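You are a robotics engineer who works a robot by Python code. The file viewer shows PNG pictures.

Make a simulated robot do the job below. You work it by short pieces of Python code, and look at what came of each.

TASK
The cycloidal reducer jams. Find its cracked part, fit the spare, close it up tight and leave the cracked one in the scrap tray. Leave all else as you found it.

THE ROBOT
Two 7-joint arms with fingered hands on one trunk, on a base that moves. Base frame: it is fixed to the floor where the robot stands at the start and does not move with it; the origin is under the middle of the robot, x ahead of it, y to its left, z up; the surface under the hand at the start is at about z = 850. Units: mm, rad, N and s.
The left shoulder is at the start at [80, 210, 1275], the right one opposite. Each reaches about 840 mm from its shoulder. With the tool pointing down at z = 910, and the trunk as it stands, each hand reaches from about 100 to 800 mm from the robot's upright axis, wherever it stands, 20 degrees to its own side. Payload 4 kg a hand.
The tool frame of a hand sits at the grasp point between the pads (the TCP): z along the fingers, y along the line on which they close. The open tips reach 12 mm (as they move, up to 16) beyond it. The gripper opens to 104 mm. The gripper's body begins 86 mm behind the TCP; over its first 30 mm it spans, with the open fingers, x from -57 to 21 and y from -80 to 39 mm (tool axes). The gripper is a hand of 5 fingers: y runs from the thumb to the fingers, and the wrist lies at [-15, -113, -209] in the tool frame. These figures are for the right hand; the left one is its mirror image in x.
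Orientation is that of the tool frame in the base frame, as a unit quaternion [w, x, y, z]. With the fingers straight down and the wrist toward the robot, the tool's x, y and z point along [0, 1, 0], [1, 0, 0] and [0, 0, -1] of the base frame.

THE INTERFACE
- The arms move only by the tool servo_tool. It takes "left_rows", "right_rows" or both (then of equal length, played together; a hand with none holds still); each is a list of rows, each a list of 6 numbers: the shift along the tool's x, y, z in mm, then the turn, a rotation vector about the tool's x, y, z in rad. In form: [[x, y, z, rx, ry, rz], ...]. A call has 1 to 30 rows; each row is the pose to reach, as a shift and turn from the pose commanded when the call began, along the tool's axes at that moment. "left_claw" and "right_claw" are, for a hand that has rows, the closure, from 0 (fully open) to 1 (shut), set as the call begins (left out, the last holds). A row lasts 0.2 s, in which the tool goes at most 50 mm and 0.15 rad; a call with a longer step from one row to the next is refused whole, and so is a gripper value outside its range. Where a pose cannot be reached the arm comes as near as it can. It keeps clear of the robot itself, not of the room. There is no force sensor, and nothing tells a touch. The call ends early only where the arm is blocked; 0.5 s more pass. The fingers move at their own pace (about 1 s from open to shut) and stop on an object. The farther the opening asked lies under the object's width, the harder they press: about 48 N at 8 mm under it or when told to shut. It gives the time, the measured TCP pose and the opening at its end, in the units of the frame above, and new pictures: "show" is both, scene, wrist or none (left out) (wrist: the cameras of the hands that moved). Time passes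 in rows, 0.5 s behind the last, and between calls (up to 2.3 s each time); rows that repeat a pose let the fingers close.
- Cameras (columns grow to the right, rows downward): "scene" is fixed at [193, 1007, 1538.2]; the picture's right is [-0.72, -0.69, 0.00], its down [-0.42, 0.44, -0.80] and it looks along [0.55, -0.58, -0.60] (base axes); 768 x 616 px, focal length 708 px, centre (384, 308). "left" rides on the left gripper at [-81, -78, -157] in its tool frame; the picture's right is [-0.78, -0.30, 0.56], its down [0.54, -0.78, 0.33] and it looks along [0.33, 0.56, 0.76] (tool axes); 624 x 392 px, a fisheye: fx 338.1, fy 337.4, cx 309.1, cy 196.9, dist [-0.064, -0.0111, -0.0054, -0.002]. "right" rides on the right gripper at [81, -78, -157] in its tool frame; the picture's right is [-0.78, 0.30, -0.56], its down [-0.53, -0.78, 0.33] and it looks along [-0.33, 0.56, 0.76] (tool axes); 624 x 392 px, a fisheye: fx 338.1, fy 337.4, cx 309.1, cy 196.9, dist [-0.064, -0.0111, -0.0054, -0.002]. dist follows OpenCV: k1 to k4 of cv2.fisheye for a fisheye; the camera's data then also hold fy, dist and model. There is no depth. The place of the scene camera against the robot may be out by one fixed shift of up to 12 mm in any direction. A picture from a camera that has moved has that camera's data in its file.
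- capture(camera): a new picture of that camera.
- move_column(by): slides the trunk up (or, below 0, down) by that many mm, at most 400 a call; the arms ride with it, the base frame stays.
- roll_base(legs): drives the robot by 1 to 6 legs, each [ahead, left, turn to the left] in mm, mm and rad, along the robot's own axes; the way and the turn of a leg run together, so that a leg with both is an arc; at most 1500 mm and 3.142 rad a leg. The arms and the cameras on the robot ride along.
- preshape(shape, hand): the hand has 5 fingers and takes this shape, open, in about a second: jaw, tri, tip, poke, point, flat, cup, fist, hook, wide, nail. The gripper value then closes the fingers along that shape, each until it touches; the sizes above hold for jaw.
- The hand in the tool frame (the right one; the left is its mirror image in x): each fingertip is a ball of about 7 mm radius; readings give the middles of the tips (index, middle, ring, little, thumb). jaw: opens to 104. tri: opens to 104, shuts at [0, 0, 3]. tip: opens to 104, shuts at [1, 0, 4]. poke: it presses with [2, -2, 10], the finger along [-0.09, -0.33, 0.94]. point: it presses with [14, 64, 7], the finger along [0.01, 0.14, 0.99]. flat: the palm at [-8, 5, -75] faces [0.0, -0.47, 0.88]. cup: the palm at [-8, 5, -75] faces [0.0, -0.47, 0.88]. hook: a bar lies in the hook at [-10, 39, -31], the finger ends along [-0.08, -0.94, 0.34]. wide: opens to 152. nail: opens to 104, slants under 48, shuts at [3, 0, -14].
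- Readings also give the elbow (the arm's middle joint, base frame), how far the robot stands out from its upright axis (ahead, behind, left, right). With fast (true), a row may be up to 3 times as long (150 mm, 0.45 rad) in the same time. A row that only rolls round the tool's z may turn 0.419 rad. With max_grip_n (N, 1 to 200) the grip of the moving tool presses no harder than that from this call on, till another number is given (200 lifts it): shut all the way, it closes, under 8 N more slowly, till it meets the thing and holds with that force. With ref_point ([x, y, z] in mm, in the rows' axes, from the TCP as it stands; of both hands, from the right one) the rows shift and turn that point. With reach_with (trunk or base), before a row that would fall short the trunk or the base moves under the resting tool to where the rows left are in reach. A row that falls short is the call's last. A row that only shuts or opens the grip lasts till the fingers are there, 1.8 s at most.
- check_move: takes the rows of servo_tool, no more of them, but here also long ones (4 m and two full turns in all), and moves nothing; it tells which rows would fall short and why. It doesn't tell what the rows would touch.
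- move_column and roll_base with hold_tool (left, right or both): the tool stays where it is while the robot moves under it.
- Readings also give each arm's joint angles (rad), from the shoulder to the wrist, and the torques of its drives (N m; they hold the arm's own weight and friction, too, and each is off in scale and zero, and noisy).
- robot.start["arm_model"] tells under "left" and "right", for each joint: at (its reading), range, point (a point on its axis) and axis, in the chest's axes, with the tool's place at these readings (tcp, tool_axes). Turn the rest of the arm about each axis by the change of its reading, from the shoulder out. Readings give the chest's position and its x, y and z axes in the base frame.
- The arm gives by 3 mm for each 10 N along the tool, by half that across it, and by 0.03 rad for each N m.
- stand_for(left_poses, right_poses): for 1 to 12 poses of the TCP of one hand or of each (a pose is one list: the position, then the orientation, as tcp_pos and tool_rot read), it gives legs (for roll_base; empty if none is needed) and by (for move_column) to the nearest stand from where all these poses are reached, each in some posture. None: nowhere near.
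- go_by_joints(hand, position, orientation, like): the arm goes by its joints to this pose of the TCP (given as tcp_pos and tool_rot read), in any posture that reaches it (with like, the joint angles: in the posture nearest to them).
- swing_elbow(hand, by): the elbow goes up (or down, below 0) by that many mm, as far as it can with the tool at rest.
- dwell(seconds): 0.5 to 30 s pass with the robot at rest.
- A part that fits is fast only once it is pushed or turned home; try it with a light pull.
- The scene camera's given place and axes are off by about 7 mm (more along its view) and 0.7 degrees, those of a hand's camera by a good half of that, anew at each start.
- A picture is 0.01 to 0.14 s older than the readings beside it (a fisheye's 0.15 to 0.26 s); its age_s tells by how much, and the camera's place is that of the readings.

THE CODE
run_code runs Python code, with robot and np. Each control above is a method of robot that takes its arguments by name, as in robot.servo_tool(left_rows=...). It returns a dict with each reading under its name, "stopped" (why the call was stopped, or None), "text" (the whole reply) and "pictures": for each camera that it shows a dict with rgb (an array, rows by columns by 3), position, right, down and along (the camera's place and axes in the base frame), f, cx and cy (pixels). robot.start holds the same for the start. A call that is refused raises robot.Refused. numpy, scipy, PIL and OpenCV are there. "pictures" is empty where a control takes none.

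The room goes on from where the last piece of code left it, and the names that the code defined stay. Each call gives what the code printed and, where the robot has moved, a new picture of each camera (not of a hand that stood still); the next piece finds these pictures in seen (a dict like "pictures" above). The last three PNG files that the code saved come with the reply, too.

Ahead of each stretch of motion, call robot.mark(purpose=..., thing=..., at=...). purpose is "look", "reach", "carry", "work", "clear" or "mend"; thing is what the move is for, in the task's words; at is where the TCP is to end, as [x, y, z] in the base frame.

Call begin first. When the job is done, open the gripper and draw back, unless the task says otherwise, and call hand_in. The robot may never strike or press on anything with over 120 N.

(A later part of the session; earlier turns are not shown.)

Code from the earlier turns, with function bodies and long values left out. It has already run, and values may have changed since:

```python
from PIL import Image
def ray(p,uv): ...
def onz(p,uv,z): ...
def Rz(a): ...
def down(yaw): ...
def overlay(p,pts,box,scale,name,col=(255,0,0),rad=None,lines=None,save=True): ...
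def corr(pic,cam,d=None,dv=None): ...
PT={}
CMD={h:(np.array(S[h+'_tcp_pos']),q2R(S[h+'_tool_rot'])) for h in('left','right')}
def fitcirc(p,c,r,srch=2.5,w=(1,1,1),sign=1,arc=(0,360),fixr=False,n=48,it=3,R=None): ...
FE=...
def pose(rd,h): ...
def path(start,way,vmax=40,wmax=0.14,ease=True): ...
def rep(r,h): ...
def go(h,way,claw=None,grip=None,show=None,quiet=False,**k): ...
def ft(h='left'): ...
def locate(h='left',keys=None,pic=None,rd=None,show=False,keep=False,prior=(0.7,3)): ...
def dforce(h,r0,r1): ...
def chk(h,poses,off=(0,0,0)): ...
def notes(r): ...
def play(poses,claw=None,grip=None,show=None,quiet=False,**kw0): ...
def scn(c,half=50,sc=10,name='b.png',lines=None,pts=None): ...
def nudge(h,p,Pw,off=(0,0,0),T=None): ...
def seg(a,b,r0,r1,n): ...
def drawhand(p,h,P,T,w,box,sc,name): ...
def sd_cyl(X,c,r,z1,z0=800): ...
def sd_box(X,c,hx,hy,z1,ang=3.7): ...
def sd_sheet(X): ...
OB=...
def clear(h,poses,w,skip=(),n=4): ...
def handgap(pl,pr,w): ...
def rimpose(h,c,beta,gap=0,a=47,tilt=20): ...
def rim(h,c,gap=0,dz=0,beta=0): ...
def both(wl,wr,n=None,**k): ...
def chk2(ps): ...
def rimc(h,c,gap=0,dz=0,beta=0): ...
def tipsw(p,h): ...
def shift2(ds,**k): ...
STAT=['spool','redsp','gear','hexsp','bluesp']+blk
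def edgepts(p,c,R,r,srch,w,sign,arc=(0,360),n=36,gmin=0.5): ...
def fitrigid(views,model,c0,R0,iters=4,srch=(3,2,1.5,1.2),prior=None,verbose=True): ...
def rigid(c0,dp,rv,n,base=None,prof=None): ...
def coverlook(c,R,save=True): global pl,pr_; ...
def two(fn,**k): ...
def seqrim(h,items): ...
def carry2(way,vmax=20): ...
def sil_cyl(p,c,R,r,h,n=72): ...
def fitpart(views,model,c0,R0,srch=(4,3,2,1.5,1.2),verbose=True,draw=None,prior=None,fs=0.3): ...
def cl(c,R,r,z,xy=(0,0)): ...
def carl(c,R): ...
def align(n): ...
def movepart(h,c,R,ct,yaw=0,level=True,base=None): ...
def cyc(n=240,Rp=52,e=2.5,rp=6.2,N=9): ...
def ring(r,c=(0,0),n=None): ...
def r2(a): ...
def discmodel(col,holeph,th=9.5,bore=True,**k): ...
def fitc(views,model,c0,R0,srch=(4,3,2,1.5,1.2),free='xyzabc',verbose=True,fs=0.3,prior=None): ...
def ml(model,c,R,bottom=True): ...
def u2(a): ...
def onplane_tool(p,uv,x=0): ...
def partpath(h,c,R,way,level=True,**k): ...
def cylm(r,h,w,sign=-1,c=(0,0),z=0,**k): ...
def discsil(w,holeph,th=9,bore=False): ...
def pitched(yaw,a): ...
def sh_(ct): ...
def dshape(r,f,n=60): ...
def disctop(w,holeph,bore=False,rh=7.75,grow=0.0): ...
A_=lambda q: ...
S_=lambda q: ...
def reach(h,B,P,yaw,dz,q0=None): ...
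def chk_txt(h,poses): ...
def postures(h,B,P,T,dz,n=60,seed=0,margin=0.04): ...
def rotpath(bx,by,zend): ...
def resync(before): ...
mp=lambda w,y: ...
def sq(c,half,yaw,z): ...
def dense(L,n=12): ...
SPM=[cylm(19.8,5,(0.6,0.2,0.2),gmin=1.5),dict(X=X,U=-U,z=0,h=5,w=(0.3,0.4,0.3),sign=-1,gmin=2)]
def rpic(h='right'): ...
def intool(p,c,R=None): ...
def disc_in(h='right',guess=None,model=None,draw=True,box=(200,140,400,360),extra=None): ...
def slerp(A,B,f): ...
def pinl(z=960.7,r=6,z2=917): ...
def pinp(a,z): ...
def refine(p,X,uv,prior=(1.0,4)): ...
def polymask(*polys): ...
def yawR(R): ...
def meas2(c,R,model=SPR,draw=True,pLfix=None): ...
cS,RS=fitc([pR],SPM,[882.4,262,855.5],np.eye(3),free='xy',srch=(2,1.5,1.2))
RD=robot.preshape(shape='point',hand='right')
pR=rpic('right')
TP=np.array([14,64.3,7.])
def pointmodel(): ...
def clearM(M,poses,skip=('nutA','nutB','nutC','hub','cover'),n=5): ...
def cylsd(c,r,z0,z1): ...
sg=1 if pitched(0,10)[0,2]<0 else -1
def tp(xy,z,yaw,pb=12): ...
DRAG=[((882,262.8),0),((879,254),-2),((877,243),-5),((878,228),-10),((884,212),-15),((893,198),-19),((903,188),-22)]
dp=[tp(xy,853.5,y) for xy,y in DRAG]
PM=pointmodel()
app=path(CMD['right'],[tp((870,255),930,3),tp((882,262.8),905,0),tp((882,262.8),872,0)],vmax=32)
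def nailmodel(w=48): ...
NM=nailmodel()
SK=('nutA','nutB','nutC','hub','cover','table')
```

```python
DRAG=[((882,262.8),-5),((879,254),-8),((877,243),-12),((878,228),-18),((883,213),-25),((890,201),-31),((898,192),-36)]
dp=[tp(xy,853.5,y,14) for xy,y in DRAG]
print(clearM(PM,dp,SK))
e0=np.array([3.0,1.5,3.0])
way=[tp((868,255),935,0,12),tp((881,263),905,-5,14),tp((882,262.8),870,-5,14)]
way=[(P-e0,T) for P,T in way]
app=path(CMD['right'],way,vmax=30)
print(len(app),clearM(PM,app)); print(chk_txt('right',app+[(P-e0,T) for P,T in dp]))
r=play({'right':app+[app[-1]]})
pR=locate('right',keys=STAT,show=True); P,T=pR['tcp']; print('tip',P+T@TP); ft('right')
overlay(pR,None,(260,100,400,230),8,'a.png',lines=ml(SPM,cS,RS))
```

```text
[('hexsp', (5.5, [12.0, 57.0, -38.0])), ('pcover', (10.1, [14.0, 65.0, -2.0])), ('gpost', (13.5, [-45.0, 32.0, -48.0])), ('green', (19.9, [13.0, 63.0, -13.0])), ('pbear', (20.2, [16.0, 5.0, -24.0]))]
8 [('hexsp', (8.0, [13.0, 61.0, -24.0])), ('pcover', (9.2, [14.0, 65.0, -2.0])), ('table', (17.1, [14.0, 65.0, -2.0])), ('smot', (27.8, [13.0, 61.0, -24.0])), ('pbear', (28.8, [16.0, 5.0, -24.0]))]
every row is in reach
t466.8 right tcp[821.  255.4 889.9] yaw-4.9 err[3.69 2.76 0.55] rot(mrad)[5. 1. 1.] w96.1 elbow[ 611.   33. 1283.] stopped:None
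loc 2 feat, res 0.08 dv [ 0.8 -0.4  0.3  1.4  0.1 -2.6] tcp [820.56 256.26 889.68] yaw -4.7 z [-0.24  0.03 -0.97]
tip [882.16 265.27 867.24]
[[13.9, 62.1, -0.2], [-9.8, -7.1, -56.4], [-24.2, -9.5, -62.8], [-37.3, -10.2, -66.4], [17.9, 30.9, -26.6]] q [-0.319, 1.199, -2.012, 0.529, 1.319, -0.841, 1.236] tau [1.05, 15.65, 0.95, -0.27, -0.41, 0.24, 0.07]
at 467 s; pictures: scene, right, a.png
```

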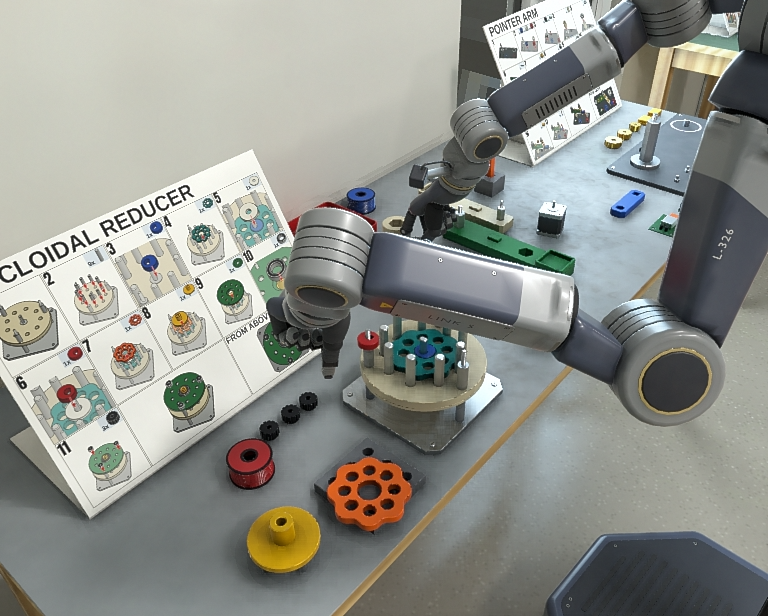

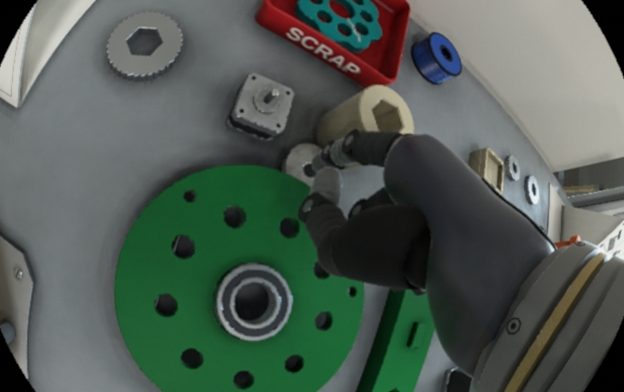

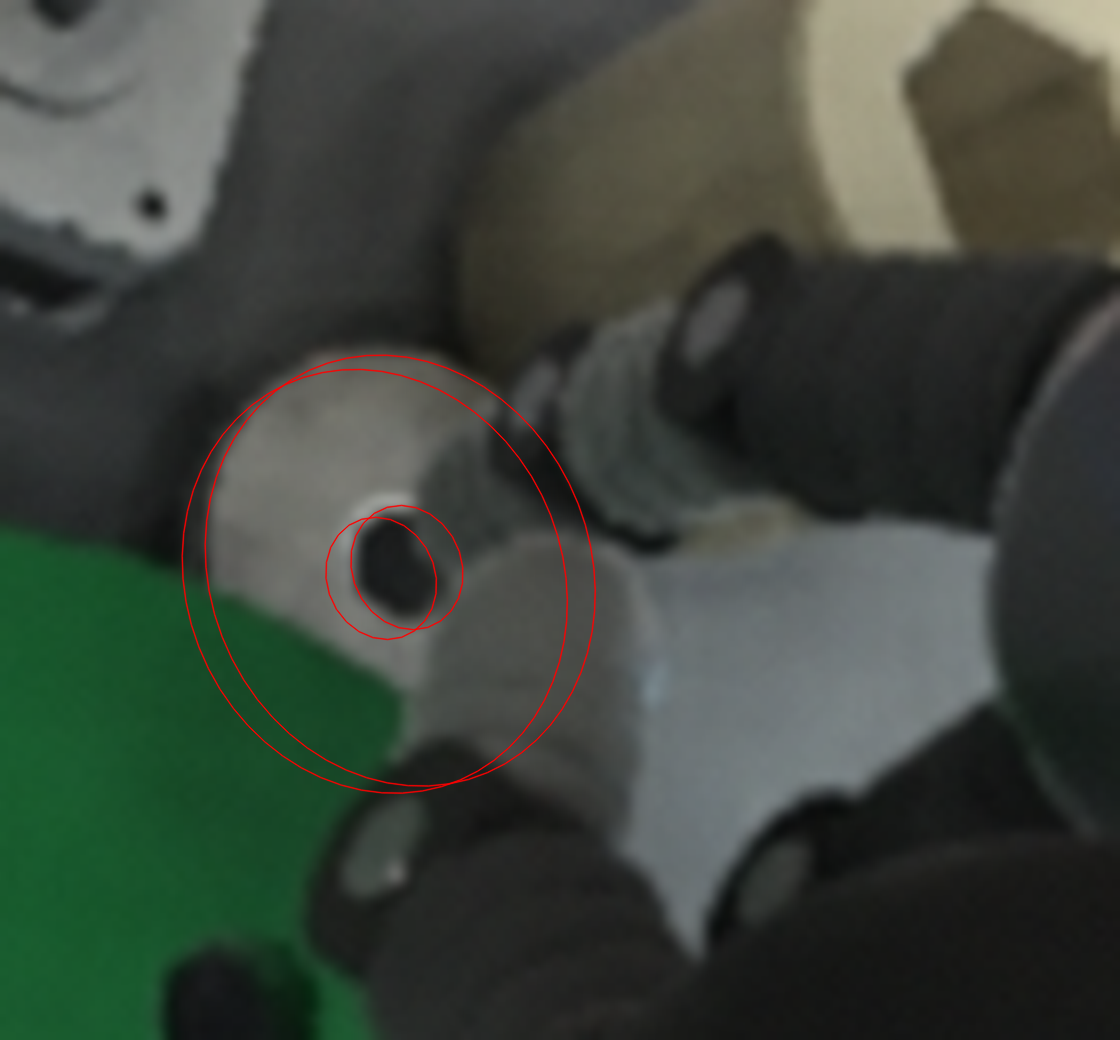

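```python
e1=pR['tcp'][0]-CMD['right'][0]; print(e1)
def tpc(xy,z,yaw): 
    P,T=tp(xy,z,yaw,14); return (P-e1+[1.8,0,0],T)
ps_=[tpc((882,262.8),z,-5) for z in (861,856,853)]
ps_+=[tpc(xy,853,y) for xy,y in [((881,259.5),-6),((879,254),-8),((877.5,247),-10.5),((877,238),-14),((878,228),-18)]]
r0=RD
r=play({'right':ps_})
pR=locate('right',keys=STAT,show=True); P,T=pR['tcp']; print('tip',P+T@TP); ft('right'); print(dforce('right',r0,r))
overlay(pR,None,(240,80,400,240),7,'a.png',lines=ml(SPM,[879,228,855.5],RS))
```

```text
[3.25 3.61 0.33]
t471.1 right tcp[816.1 230.9 877.4] yaw-18.1 err[1.6  1.07 2.38] rot(mrad)[ 4.  6. -2.] w96.1 elbow[ 612.   29. 1273.] stopped:None
loc 2 feat, res 0.13 dv [ 1.9  0.5  0.6  0.8 -0.1  1.5] tcp [816.98 232.65 876.66] yaw -18.2 z [-0.24  0.08 -0.97]
tip [878.84 227.04 853.84]
[[13.9, 62.1, -0.2], [-9.8, -7.1, -56.4], [-24.2, -9.5, -62.8], [-37.3, -10.2, -66.4], [17.9, 30.9, -26.6]] q [-0.3, 1.171, -2.014, 0.534, 1.269, -0.908, 1.475] tau [0.65, 15.09, 1.24, -0.92, -0.42, -0.13, -0.03]
[-0.91 -1.16  0.74]
at 471 s; pictures: scene, right, a.png
```

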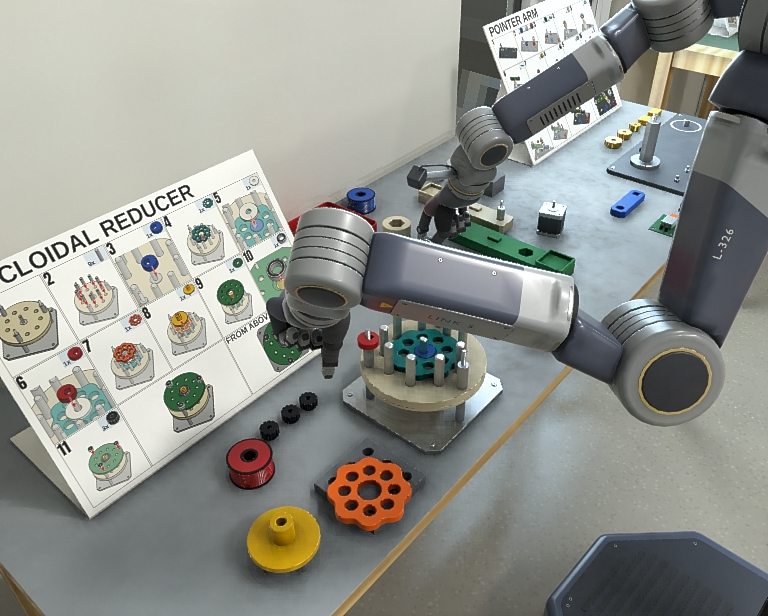

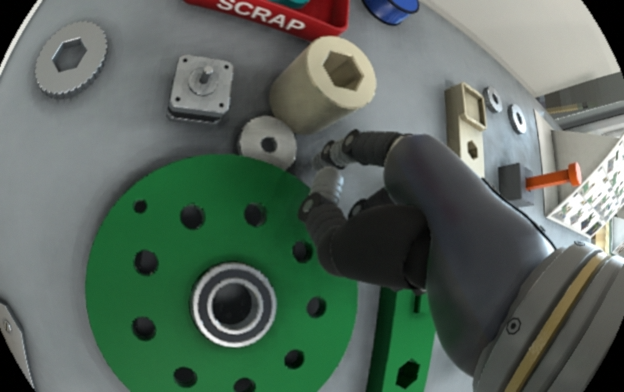

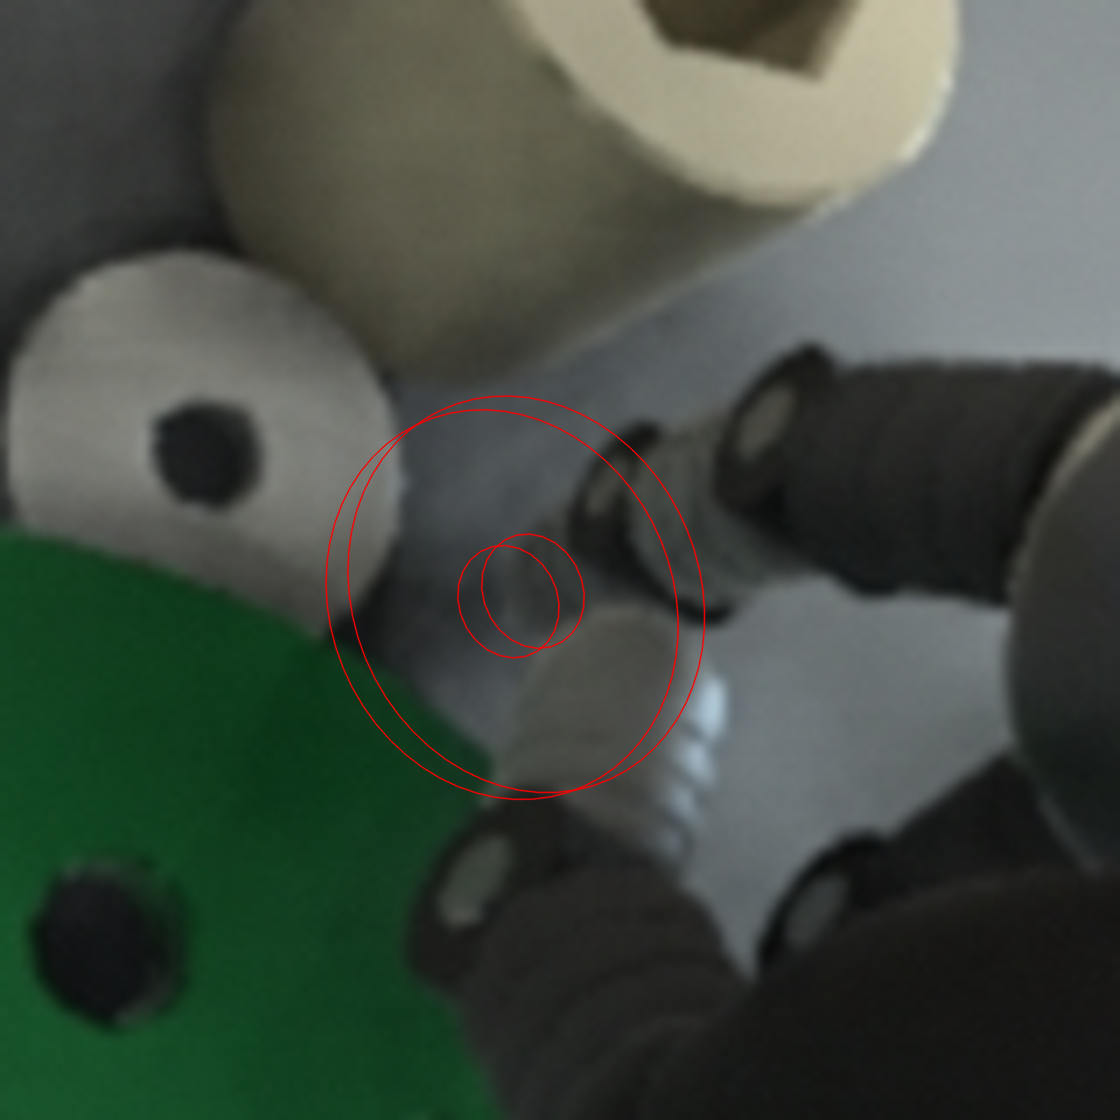

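```python
pR=rpic('right')
pR['mask']=lambda u: np.linalg.norm(onz(pR,np.array([u]),872.4)[0,:2]-[783,271.6])<85
cS1,_=fitc([pR],SPM,[882.4,262,855.5],np.eye(3),free='xy',srch=(3,2,1.5,1.2))
cS2,_=fitc([pR],SPM,cS1,np.eye(3),free='xyz',srch=(2,1.5,1.2))
BALL=np.array([13.9,62.1,-0.2]); P,T=pose(RD,'right'); print('ball',P+T@BALL)
e1=P-CMD['right'][0]
def tb(xy,z,yaw):
    T=pitched(yaw,sg*14); return (np.r_[xy,z]-T@BALL-e1,T)
s0=cS1[:2]+[0.3,0]
ps_=[tb((878,236),866,-15),tb((880,252),868,-9),tb(s0,866,-5),tb(s0,861,-5),tb(s0,858,-5),tb(s0,857.8,-5)]
r0=RD
r=play({'right':ps_})
pR=rpic('right'); P,T=pR['tcp']; print('ball',P+T@np.array(RD['right_fingertips'][0])); ft('right'); print(dforce('right',r0,r))
overlay(pR,None,(240,80,400,240),7,'a.png',lines=ml(SPM,cS1,RS))
```

```text
part [881.57 261.25 855.5 ] yaw 0.00 tilt [0. 0.] res 0.26 n 57
part [882.87 260.33 852.57] yaw 0.00 tilt [0. 0.] res 0.23 n 58
ball [877.64 225.39 862.15]
t476.1 right tcp[821.7 255.1 876. ] yaw-4.8 err[2.71 3.51 5.75] rot(mrad)[ 4. -6.  3.] w96.1 elbow[ 605.   40. 1265.] stopped:None
ball [884.25 263.31 861.17]
[[13.4, 63.4, -0.1], [-9.8, -7.1, -56.4], [-24.2, -9.5, -62.8], [-37.3, -10.2, -66.4], [17.9, 30.9, -26.6]] q [-0.351, 1.148, -1.96, 0.447, 1.285, -0.819, 1.203] tau [0.62, 11.36, 0.37, -0.85, -0.08, -0.1, -0.02]
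[ 1.19  0.99 -8.36]
at 476 s; pictures: scene, right, a.png
```

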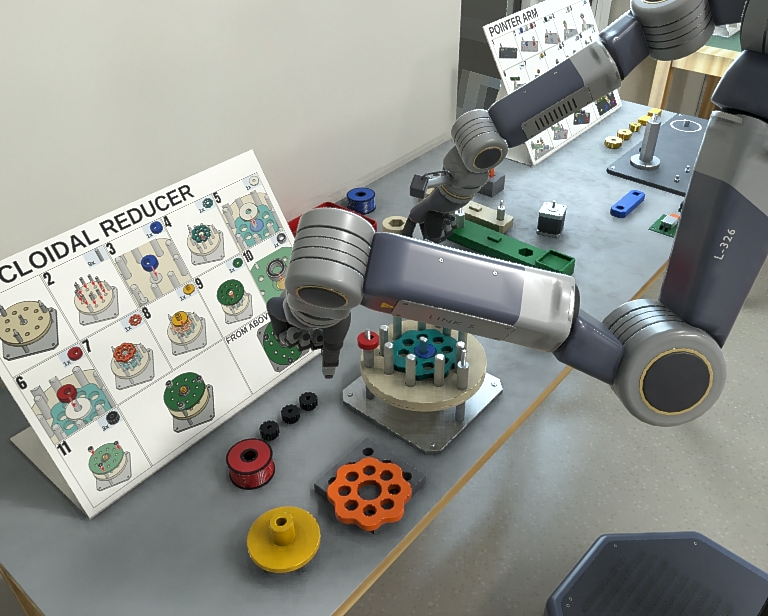

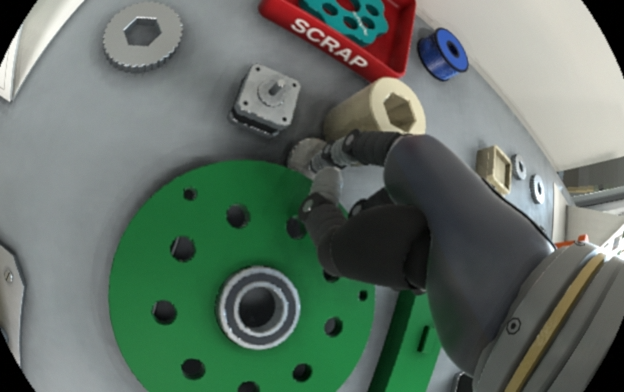

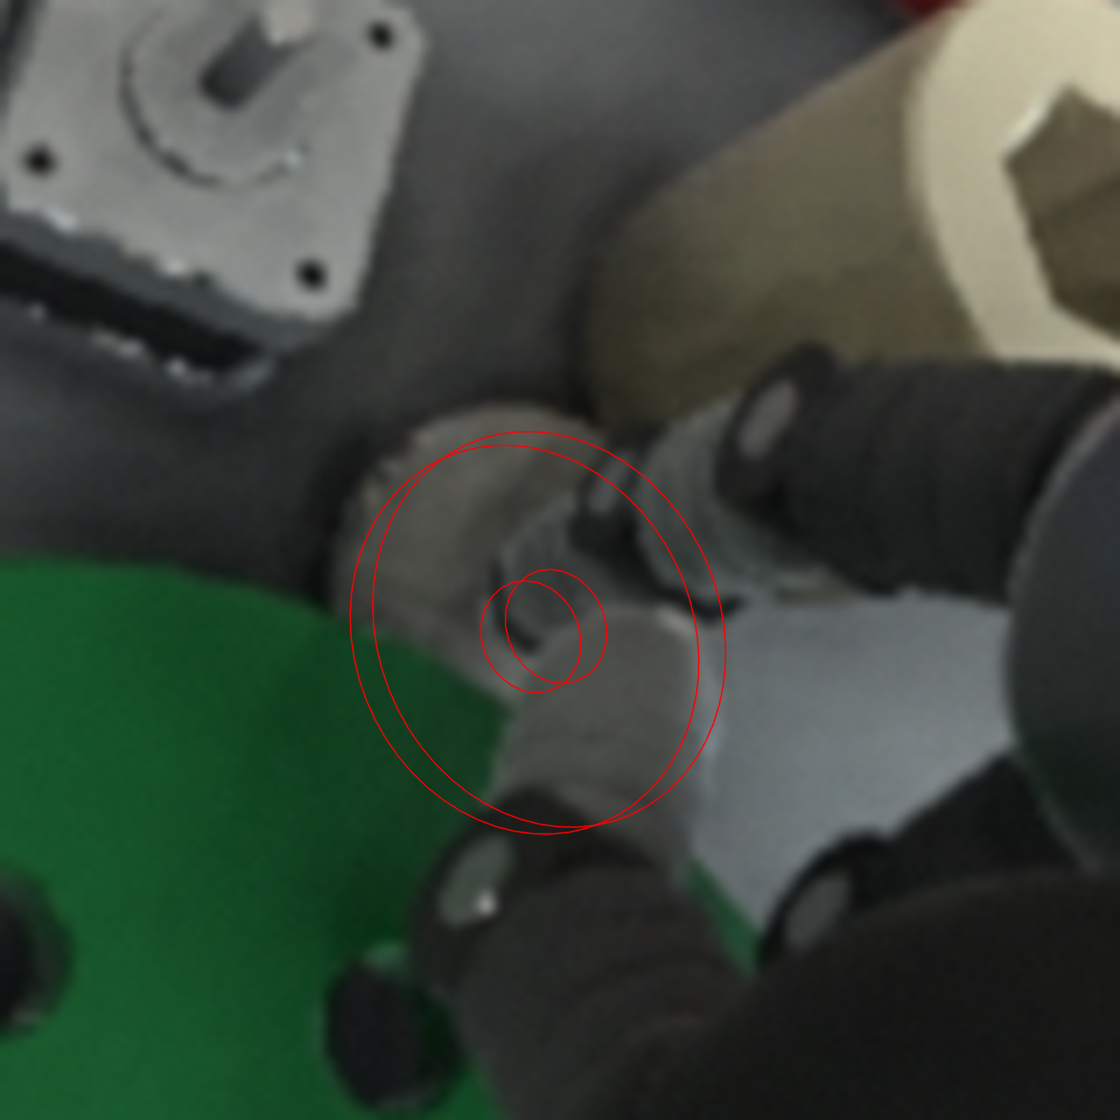

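```python
def tb2(d,yaw,dz=0.8): return tb(s0+np.array(d),857.8+dz,yaw)
r1=RD
r=play({'right':[tb2(d,y) for d,y in [((-1,-2.5),-6),((-3,-8),-8),((-4.8,-15.8),-10.5),((-5.3,-24.8),-14),((-4.5,-34.8),-18)]]})
pR=rpic('right'); P,T=pR['tcp']; print('ball',P+T@np.array(RD['right_fingertips'][0])); ft('right'); print(dforce('right',r0,r))
overlay(pR,None,(240,80,400,240),7,'a.png')
```

```text
t480.0 right tcp[819.2 233.7 874.5] yaw-17.5 err[5.07 2.91 3.45] rot(mrad)[  1. -12.   8.] w96.1 elbow[ 609.   31. 1272.] stopped:None
ball [880.98 228.37 860.61]
[[13.5, 62.1, -0.4], [-9.8, -7.1, -56.4], [-24.2, -9.5, -62.8], [-37.3, -10.2, -66.4], [17.9, 30.9, -26.6]] q [-0.311, 1.173, -2.032, 0.534, 1.262, -0.894, 1.491] tau [1.54, 11.84, 0.15, -0.66, 0.04, -0.45, -0.01]
[-0.42 -0.82 -6.06]
at 480 s; pictures: scene, right, a.png
```

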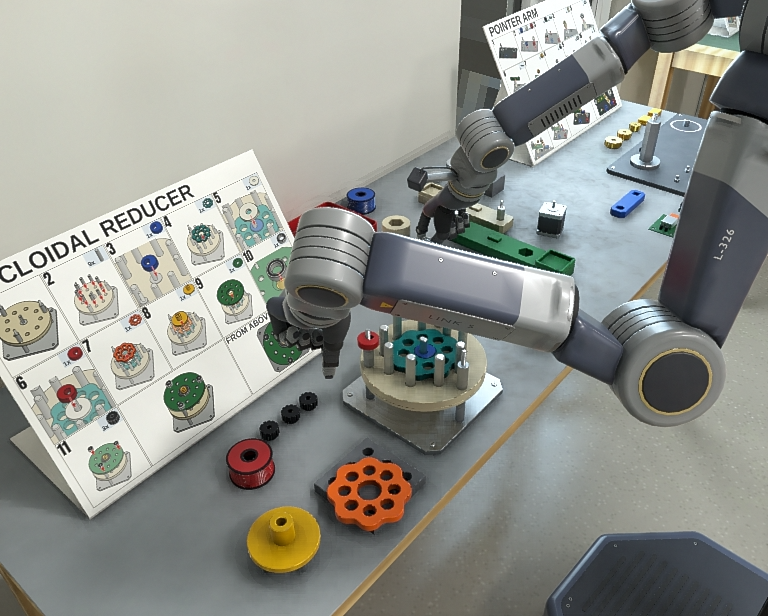

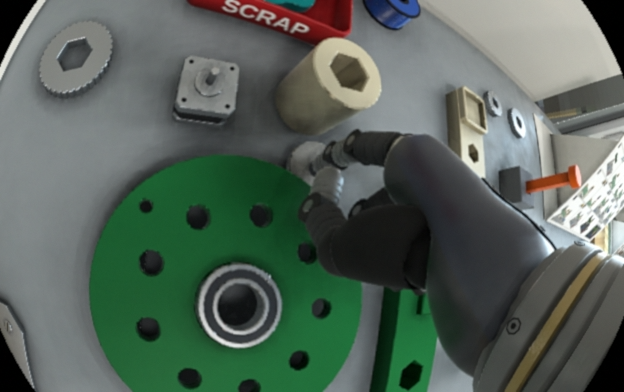

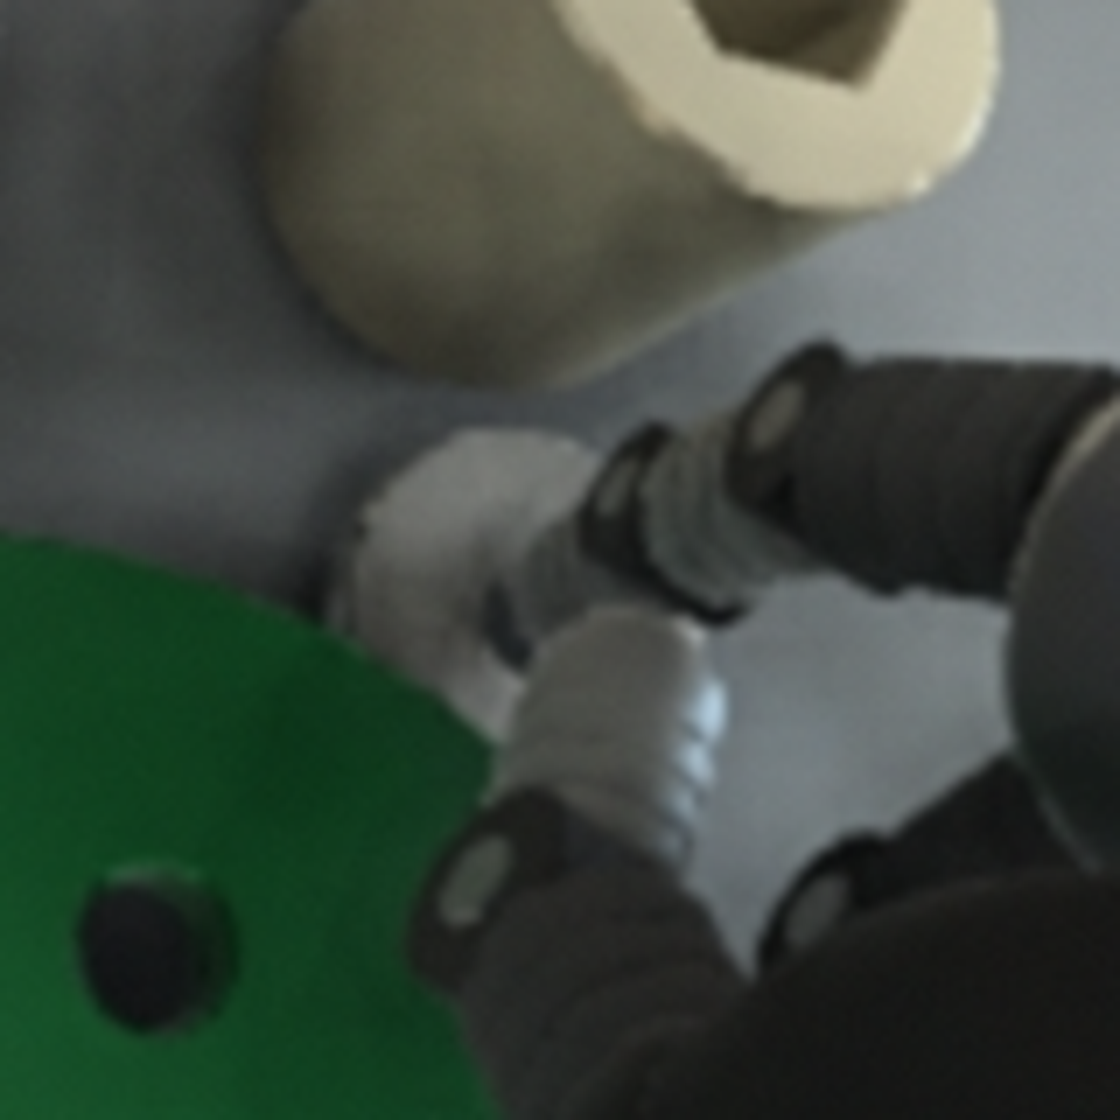

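```python
ps_=[tb2(d,y) for d,y in [((-2.5,-43),-22),((0.5,-51),-26.5),((6,-60),-31.5),((11,-66),-35),((14,-69.5),-36)]]
ps_+=[tb2((14,-69.5),-36,5),tb2((14,-69.5),-36,18)]
ps_+=path(ps_[-1],[(np.array([855,215,928.]),pitched(-28,sg*9)),(np.array([893,190,935.]),down(6))],vmax=25,wmax=0.13)
print(clearM(PM,[(P+e1,T) for P,T in ps_],SK))
r=play({'right':ps_})
RD=robot.preshape(shape='nail',hand='right')
pR=rpic('right'); ft('right')
Image.fromarray(pR['rgb']).resize((1248,784),Image.LANCZOS).save('a.png')
```

```text
[('pcover', (11.5, [18.0, 33.0, -28.0])), ('gpost', (14.5, [-45.0, 32.0, -48.0])), ('hexsp', (14.5, [12.0, 57.0, -38.0])), ('green', (19.2, [13.0, 63.0, -13.0])), ('bar2', (22.1, [16.0, 5.0, -24.0]))]
t485.9 right tcp[895.6 191.9 936.9] yaw5.8 err[2.6 1.9 1.9] rot(mrad)[ 4.  4. -3.] w0.2 elbow[ 630.  -33. 1318.] stopped:None
[[0.8, 59.0, 1.5], [-8.8, -3.2, -48.2], [-24.7, -7.7, -55.8], [-36.6, -8.8, -62.5], [0.7, -56.7, 2.8]] q [-0.073, 1.325, -2.162, 0.768, 1.08, -0.623, 1.288] tau [0.69, 15.88, 2.22, -1.47, -0.35, 0.1, -0.06]
at 487 s; pictures: scene, right, a.png
```

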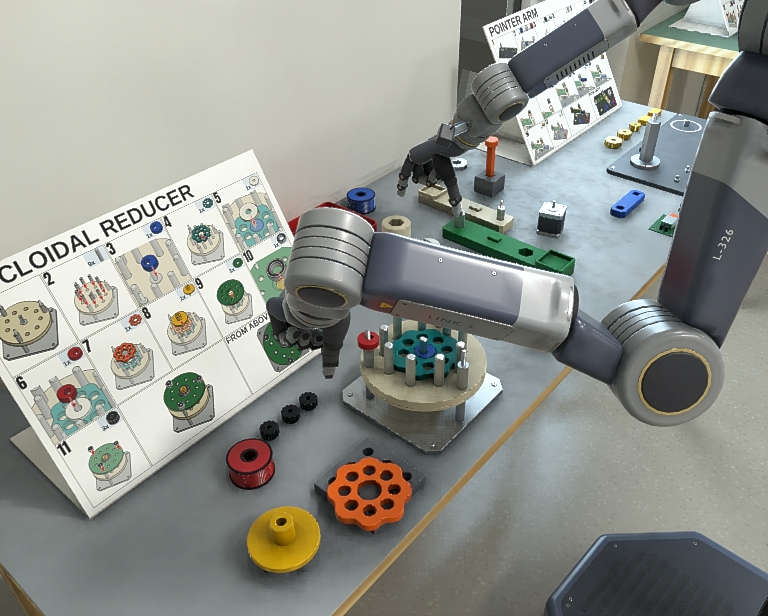

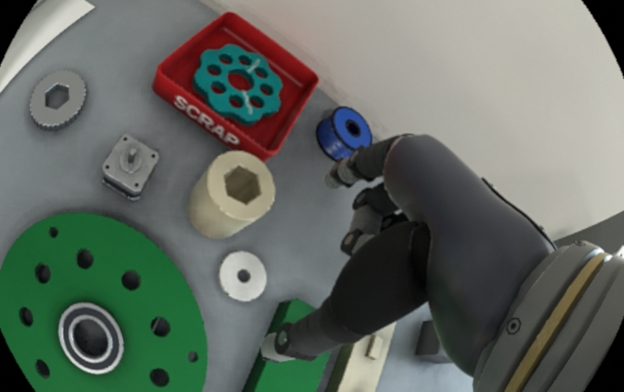

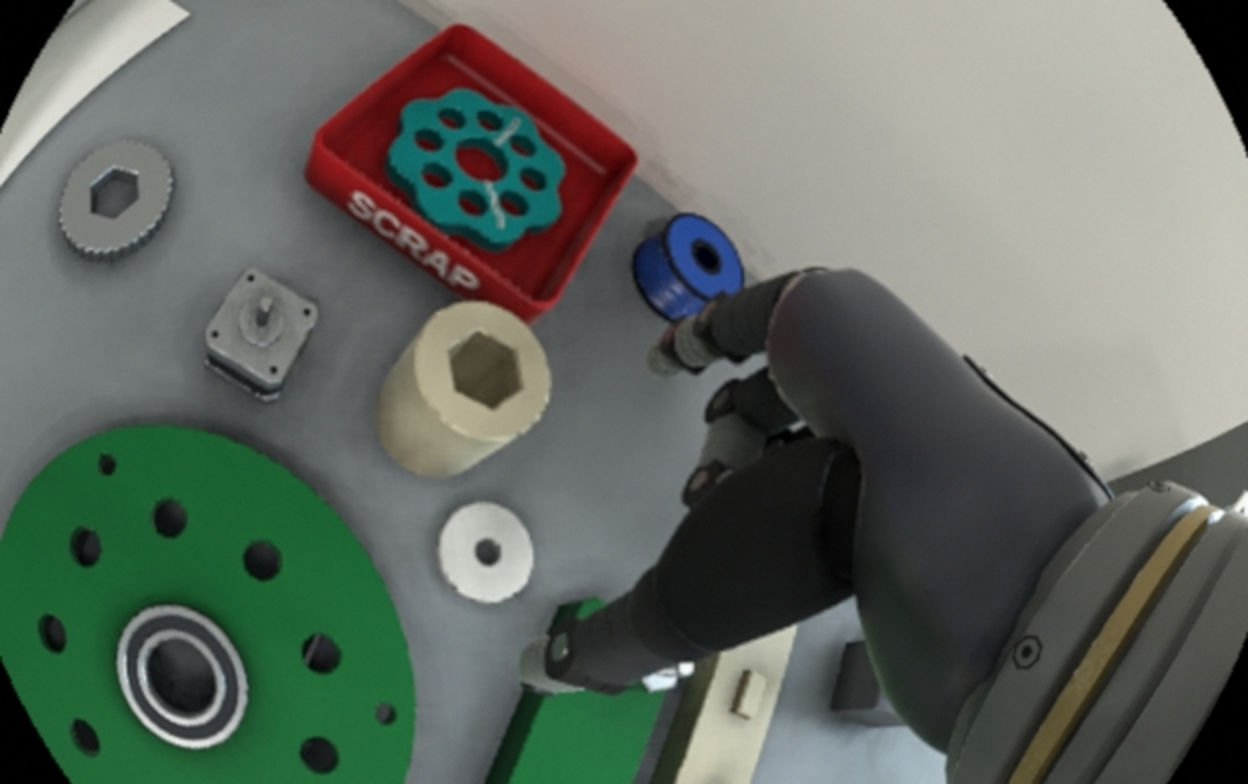

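```python
pR=locate('right',keys=STAT,show=True)
g=onz(pR,np.array([[244,276.]]),855.5)[0]
cS,_=fitc([pR],SPM,g,np.eye(3),free='xy',srch=(3,2,1.5,1.2)); cS2,_=fitc([pR],SPM,cS,np.eye(3),free='xyz',srch=(2,1.5,1.2))
print(fitcirc(pR,PT['hexsp'],FE['hexsp'][0],w=FE['hexsp'][1]))
for y in (0,5,10,15): print(y,clearM(NM,[(np.r_[cS[:2],847.],down(y))],SK,3))
NO=np.array([1.6,-0.6,0])
Pn=np.r_[cS[:2],866.]-down(6)@NO
cmd=nudge('right',pR,Pn,T=down(6))
r=go('right',[(cmd[0]+[0,0,35],cmd[1]),cmd],claw=0.538,vmax=14)
r=play({'right':[cmd]},quiet=True) if False else r
ft('right')
pR=rpic('right'); cS3,_=fitc([pR],SPM,cS,np.eye(3),free='xy',srch=(3,2,1.5,1.2)); print(intool(pR,cS3))
overlay(pR,None,(240,150,420,340),6,'a.png',lines=ml(SPM,cS3,RS))
```

```text
loc 2 feat, res 0.13 dv [ 0.2 -0.  -0.7 -0.6  2.8  1.9] tcp [895.35 192.42 937.51] yaw 5.7 z [-0.01  0.   -1.  ]
part [890.31 196.68 855.5 ] yaw 0.00 tilt [0. 0.] res 0.27 n 86
part [891.99 195.2  850.44] yaw 0.00 tilt [0. 0.] res 0.17 n 87
(array([924.77, 243.43, 905.05]), np.float64(12.839267347589828), np.float64(0.29867973076485654))
0 [('pcover', (-2.0, [0.0, -54.0, -27.0])), ('green', (6.8, [-25.0, 8.0, -38.0])), ('gpost', (7.4, [-40.0, -7.0, -62.0]))]
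5 [('pcover', (2.0, [0.0, -54.0, -27.0])), ('hexsp', (5.8, [6.0, 50.0, -63.0])), ('green', (7.9, [-25.0, 8.0, -38.0]))]
10 [('hexsp', (1.7, [6.0, 50.0, -63.0])), ('pcover', (6.3, [0.0, -54.0, -27.0])), ('green', (9.2, [-25.0, 8.0, -38.0]))]
15 [('hexsp', (-2.1, [6.0, 50.0, -63.0])), ('pcover', (10.7, [0.0, -54.0, -27.0])), ('green', (10.9, [-25.0, 8.0, -38.0]))]
t492.1 right tcp[890.8 195.3 865.2] yaw6.3 err[2.08 2.57 1.71] rot(mrad)[5. 6. 1.] w48.8 elbow[ 611.   -4. 1261.] stopped:None
[[0.9, 31.4, -13.9], [-8.9, -4.1, -47.4], [-24.8, -6.9, -55.8], [-35.8, -7.5, -62.3], [2.0, -31.8, -13.8]] q [-0.19, 1.126, -2.121, 0.485, 1.054, -0.503, 1.232] tau [-0.15, 15.17, 0.36, -1.58, -0.33, 0.16, 0.02]
part [889.66 196.95 855.5 ] yaw 0.00 tilt [0. 0.] res 0.22 n 68
[ 1.76 -0.96  9.7 ]
at 492 s; pictures: scene, right, a.png
```

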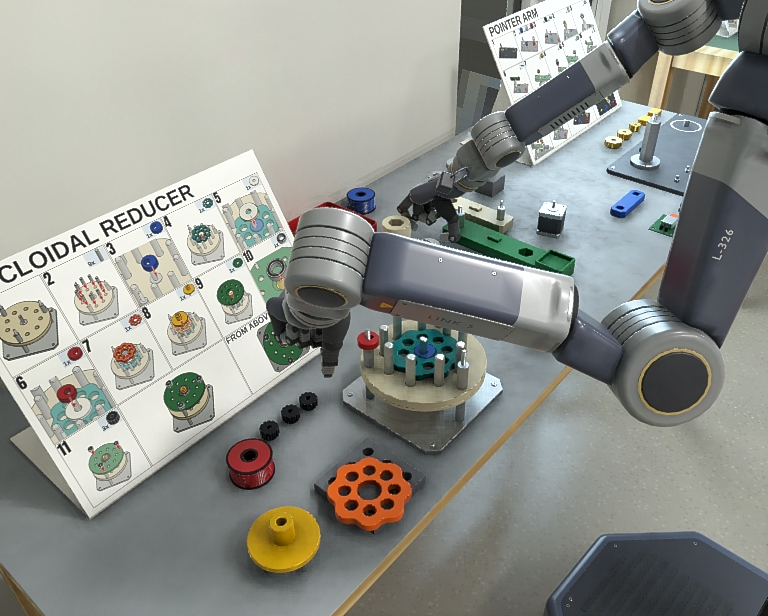

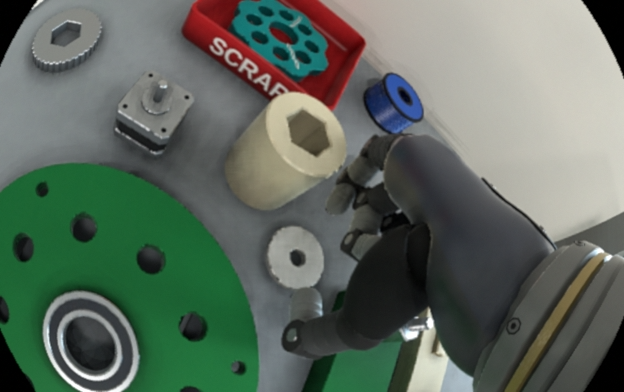

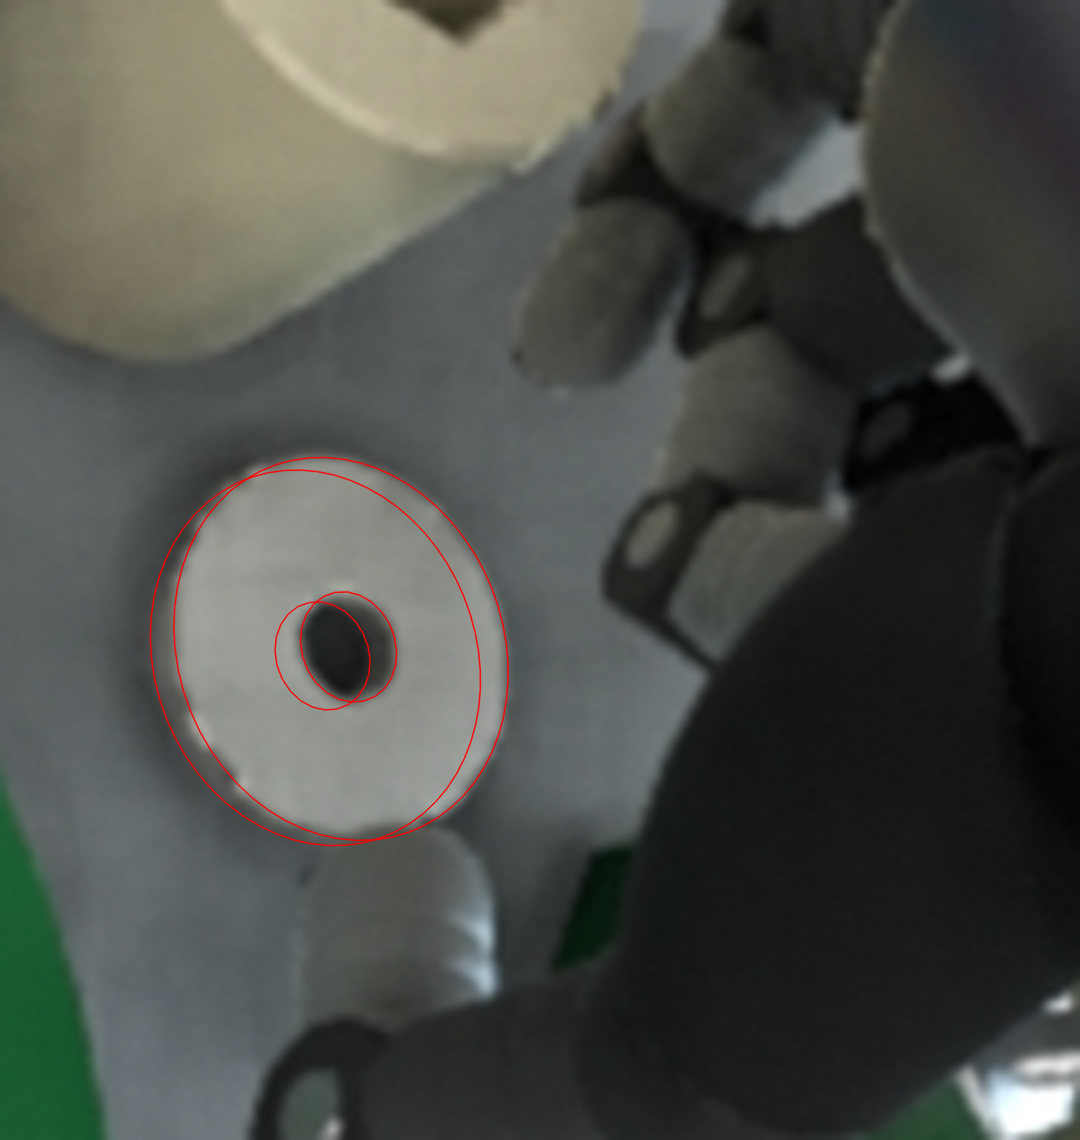

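```python
P,T=pR['tcp']
def sph(p,c,r):
    d=c-np.array(p['position']); d/=np.linalg.norm(d); a=np.cross(d,[0,0,1]); a/=np.linalg.norm(a); b=np.cross(d,a); t=np.linspace(0,2*np.pi,30)
    return c+r*(np.outer(np.cos(t),a)+np.outer(np.sin(t),b))
ps4=corr(robot.capture(camera='scene')['pictures']['scene'],'scene'); ps4['tcp']=(P,T)
tips=[P+T@np.array(t) for t in RD['right_fingertips']]
overlay(ps4,None,(385,160,485,260),11,'b.png',lines=[sph(ps4,t,7) for t in (tips[0],tips[4])])
overlay(pR,None,(260,120,420,370),4.5,'a.png',lines=[sph(pR,t,7) for t in (tips[0],tips[4])])
```

```text
at 494 s; pictures: b.png, a.png
```

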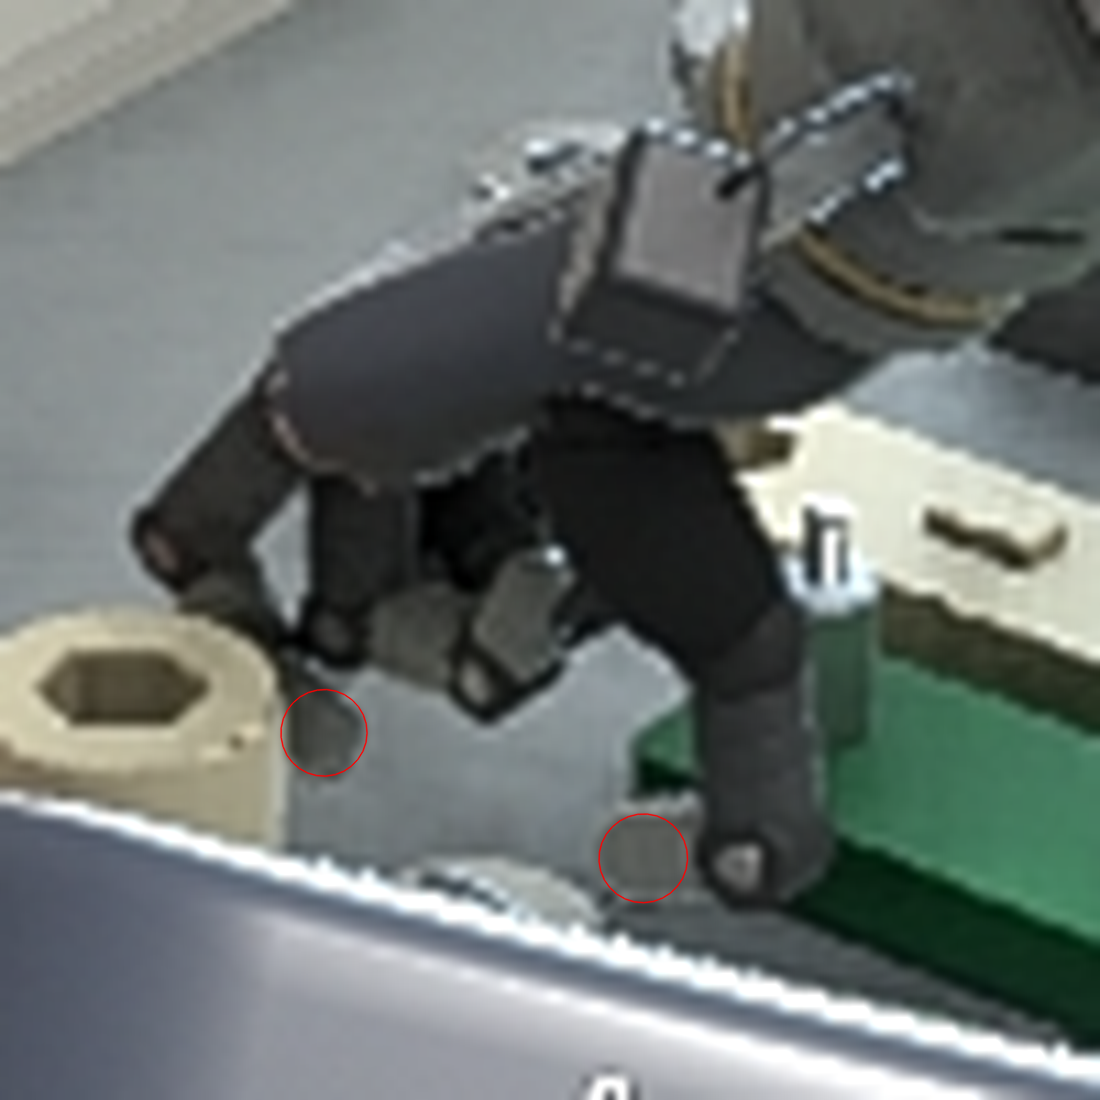

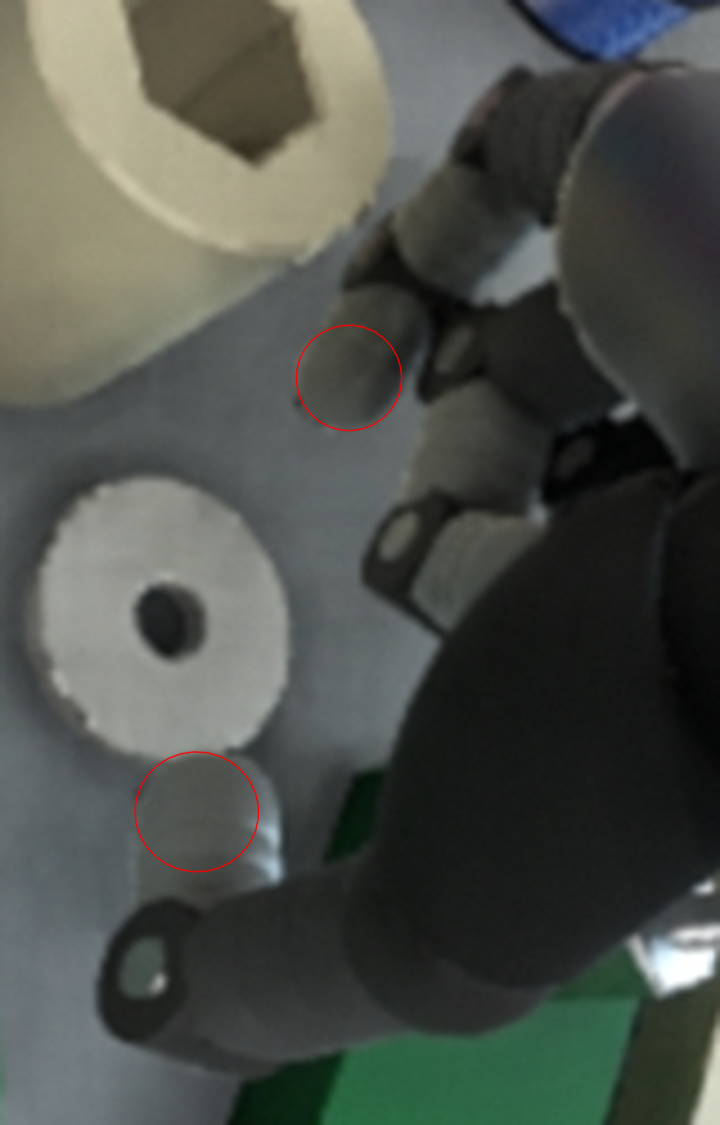

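```python
def tri2(pa,ua,pb,ub):
    o1=np.array(pa['position']);d1=ray(pa,np.array([ua],float))[0];o2=np.array(pb['position']);d2=ray(pb,np.array([ub],float))[0]
    t=np.linalg.lstsq(np.c_[d1,-d2],o2-o1,rcond=None)[0]; return (o1+d1*t[0]+o2+d2*t[1])/2,np.linalg.norm(o1+d1*t[0]-o2-d2*t[1])
for nm,a,b in [('thumbIP',(143,968),(742,862)),('indexPIP',(480,112),(155,548)),('midDIP',(400,535),(475,683)),('midPIP',(456,348),(335,633))]:
    ua=(260+a[0]/4.5,120+a[1]/4.5); ub=(385+b[0]/11,160+b[1]/11)
    X,e=tri2(pR,ua,ps4,ub); print(nm,(T.T@(X-P)).round(1),round(e,1),X.round(1), onplane_tool(pR,np.array([ua]),x=11).round(1))
print('indexDIP',onplane_tool(pR,np.array([[260+365/4.5,120+250/4.5]]),x=9).round(1))
```

```text
thumbIP [  7.5 -53.6 -23.8] 0.1 [836.7 196.8 888.9] [[ 11.  -54.8 -29.9]]
indexPIP [  9.5  58.6 -41.9] 1.8 [948.  211.1 907.2] [[ 11.   55.4 -43.5]]
midDIP [ -2.    3.6 -31.4] 0.5 [894.6 193.7 896.6] [[ 11.   -9.6 -50.6]]
midPIP [ -3.6  32.6 -30. ] 0.2 [923.6 195.3 895.2] [[ 11.   13.6 -51.4]]
indexDIP [[  9.   44.  -22.1]]
at 494 s; pictures: none, as the robot has not moved
```

```python
P,T=CMD['right']; Tm=pR['tcp'][1]
P2=P+Tm@np.array([0.2,-0.5,0]); T2=Rz(0.7)@T
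r0=RD
r=play({'right':[(P2-[0,0,z],T2) for z in (7,14,18.5,21,22)]})
ft('right'); print(dforce('right',r0,r))
pR=rpic('right'); cS3,_=fitc([pR],SPM,cS3,np.eye(3),free='xy',srch=(3,2,1.5,1.2)); print(intool(pR,cS3))
overlay(pR,None,(240,150,420,340),6,'a.png',lines=ml(SPM,cS3,RS))
```

```text
t497.6 right tcp[892.5 195.5 845.2] yaw6.8 err[4.3  2.62 3.71] rot(mrad)[ 4.  7. -3.] w48.7 elbow[ 598.   10. 1239.] stopped:None
[[0.9, 31.4, -13.9], [-8.9, -4.1, -47.4], [-24.8, -6.9, -55.8], [-35.8, -7.5, -62.3], [0.6, -31.8, -13.4]] q [-0.255, 1.054, -2.068, 0.337, 1.115, -0.45, 1.117] tau [-0.35, 13.98, 0.71, -1.47, -0.28, 0.19, 0.01]
[ 0.92  0.7  -2.72]
part [892.05 196.51 855.5 ] yaw 0.00 tilt [0. 0.] res 0.15 n 65
[  1.06  -0.33 -10.3 ]
at 498 s; pictures: scene, right, a.png
```

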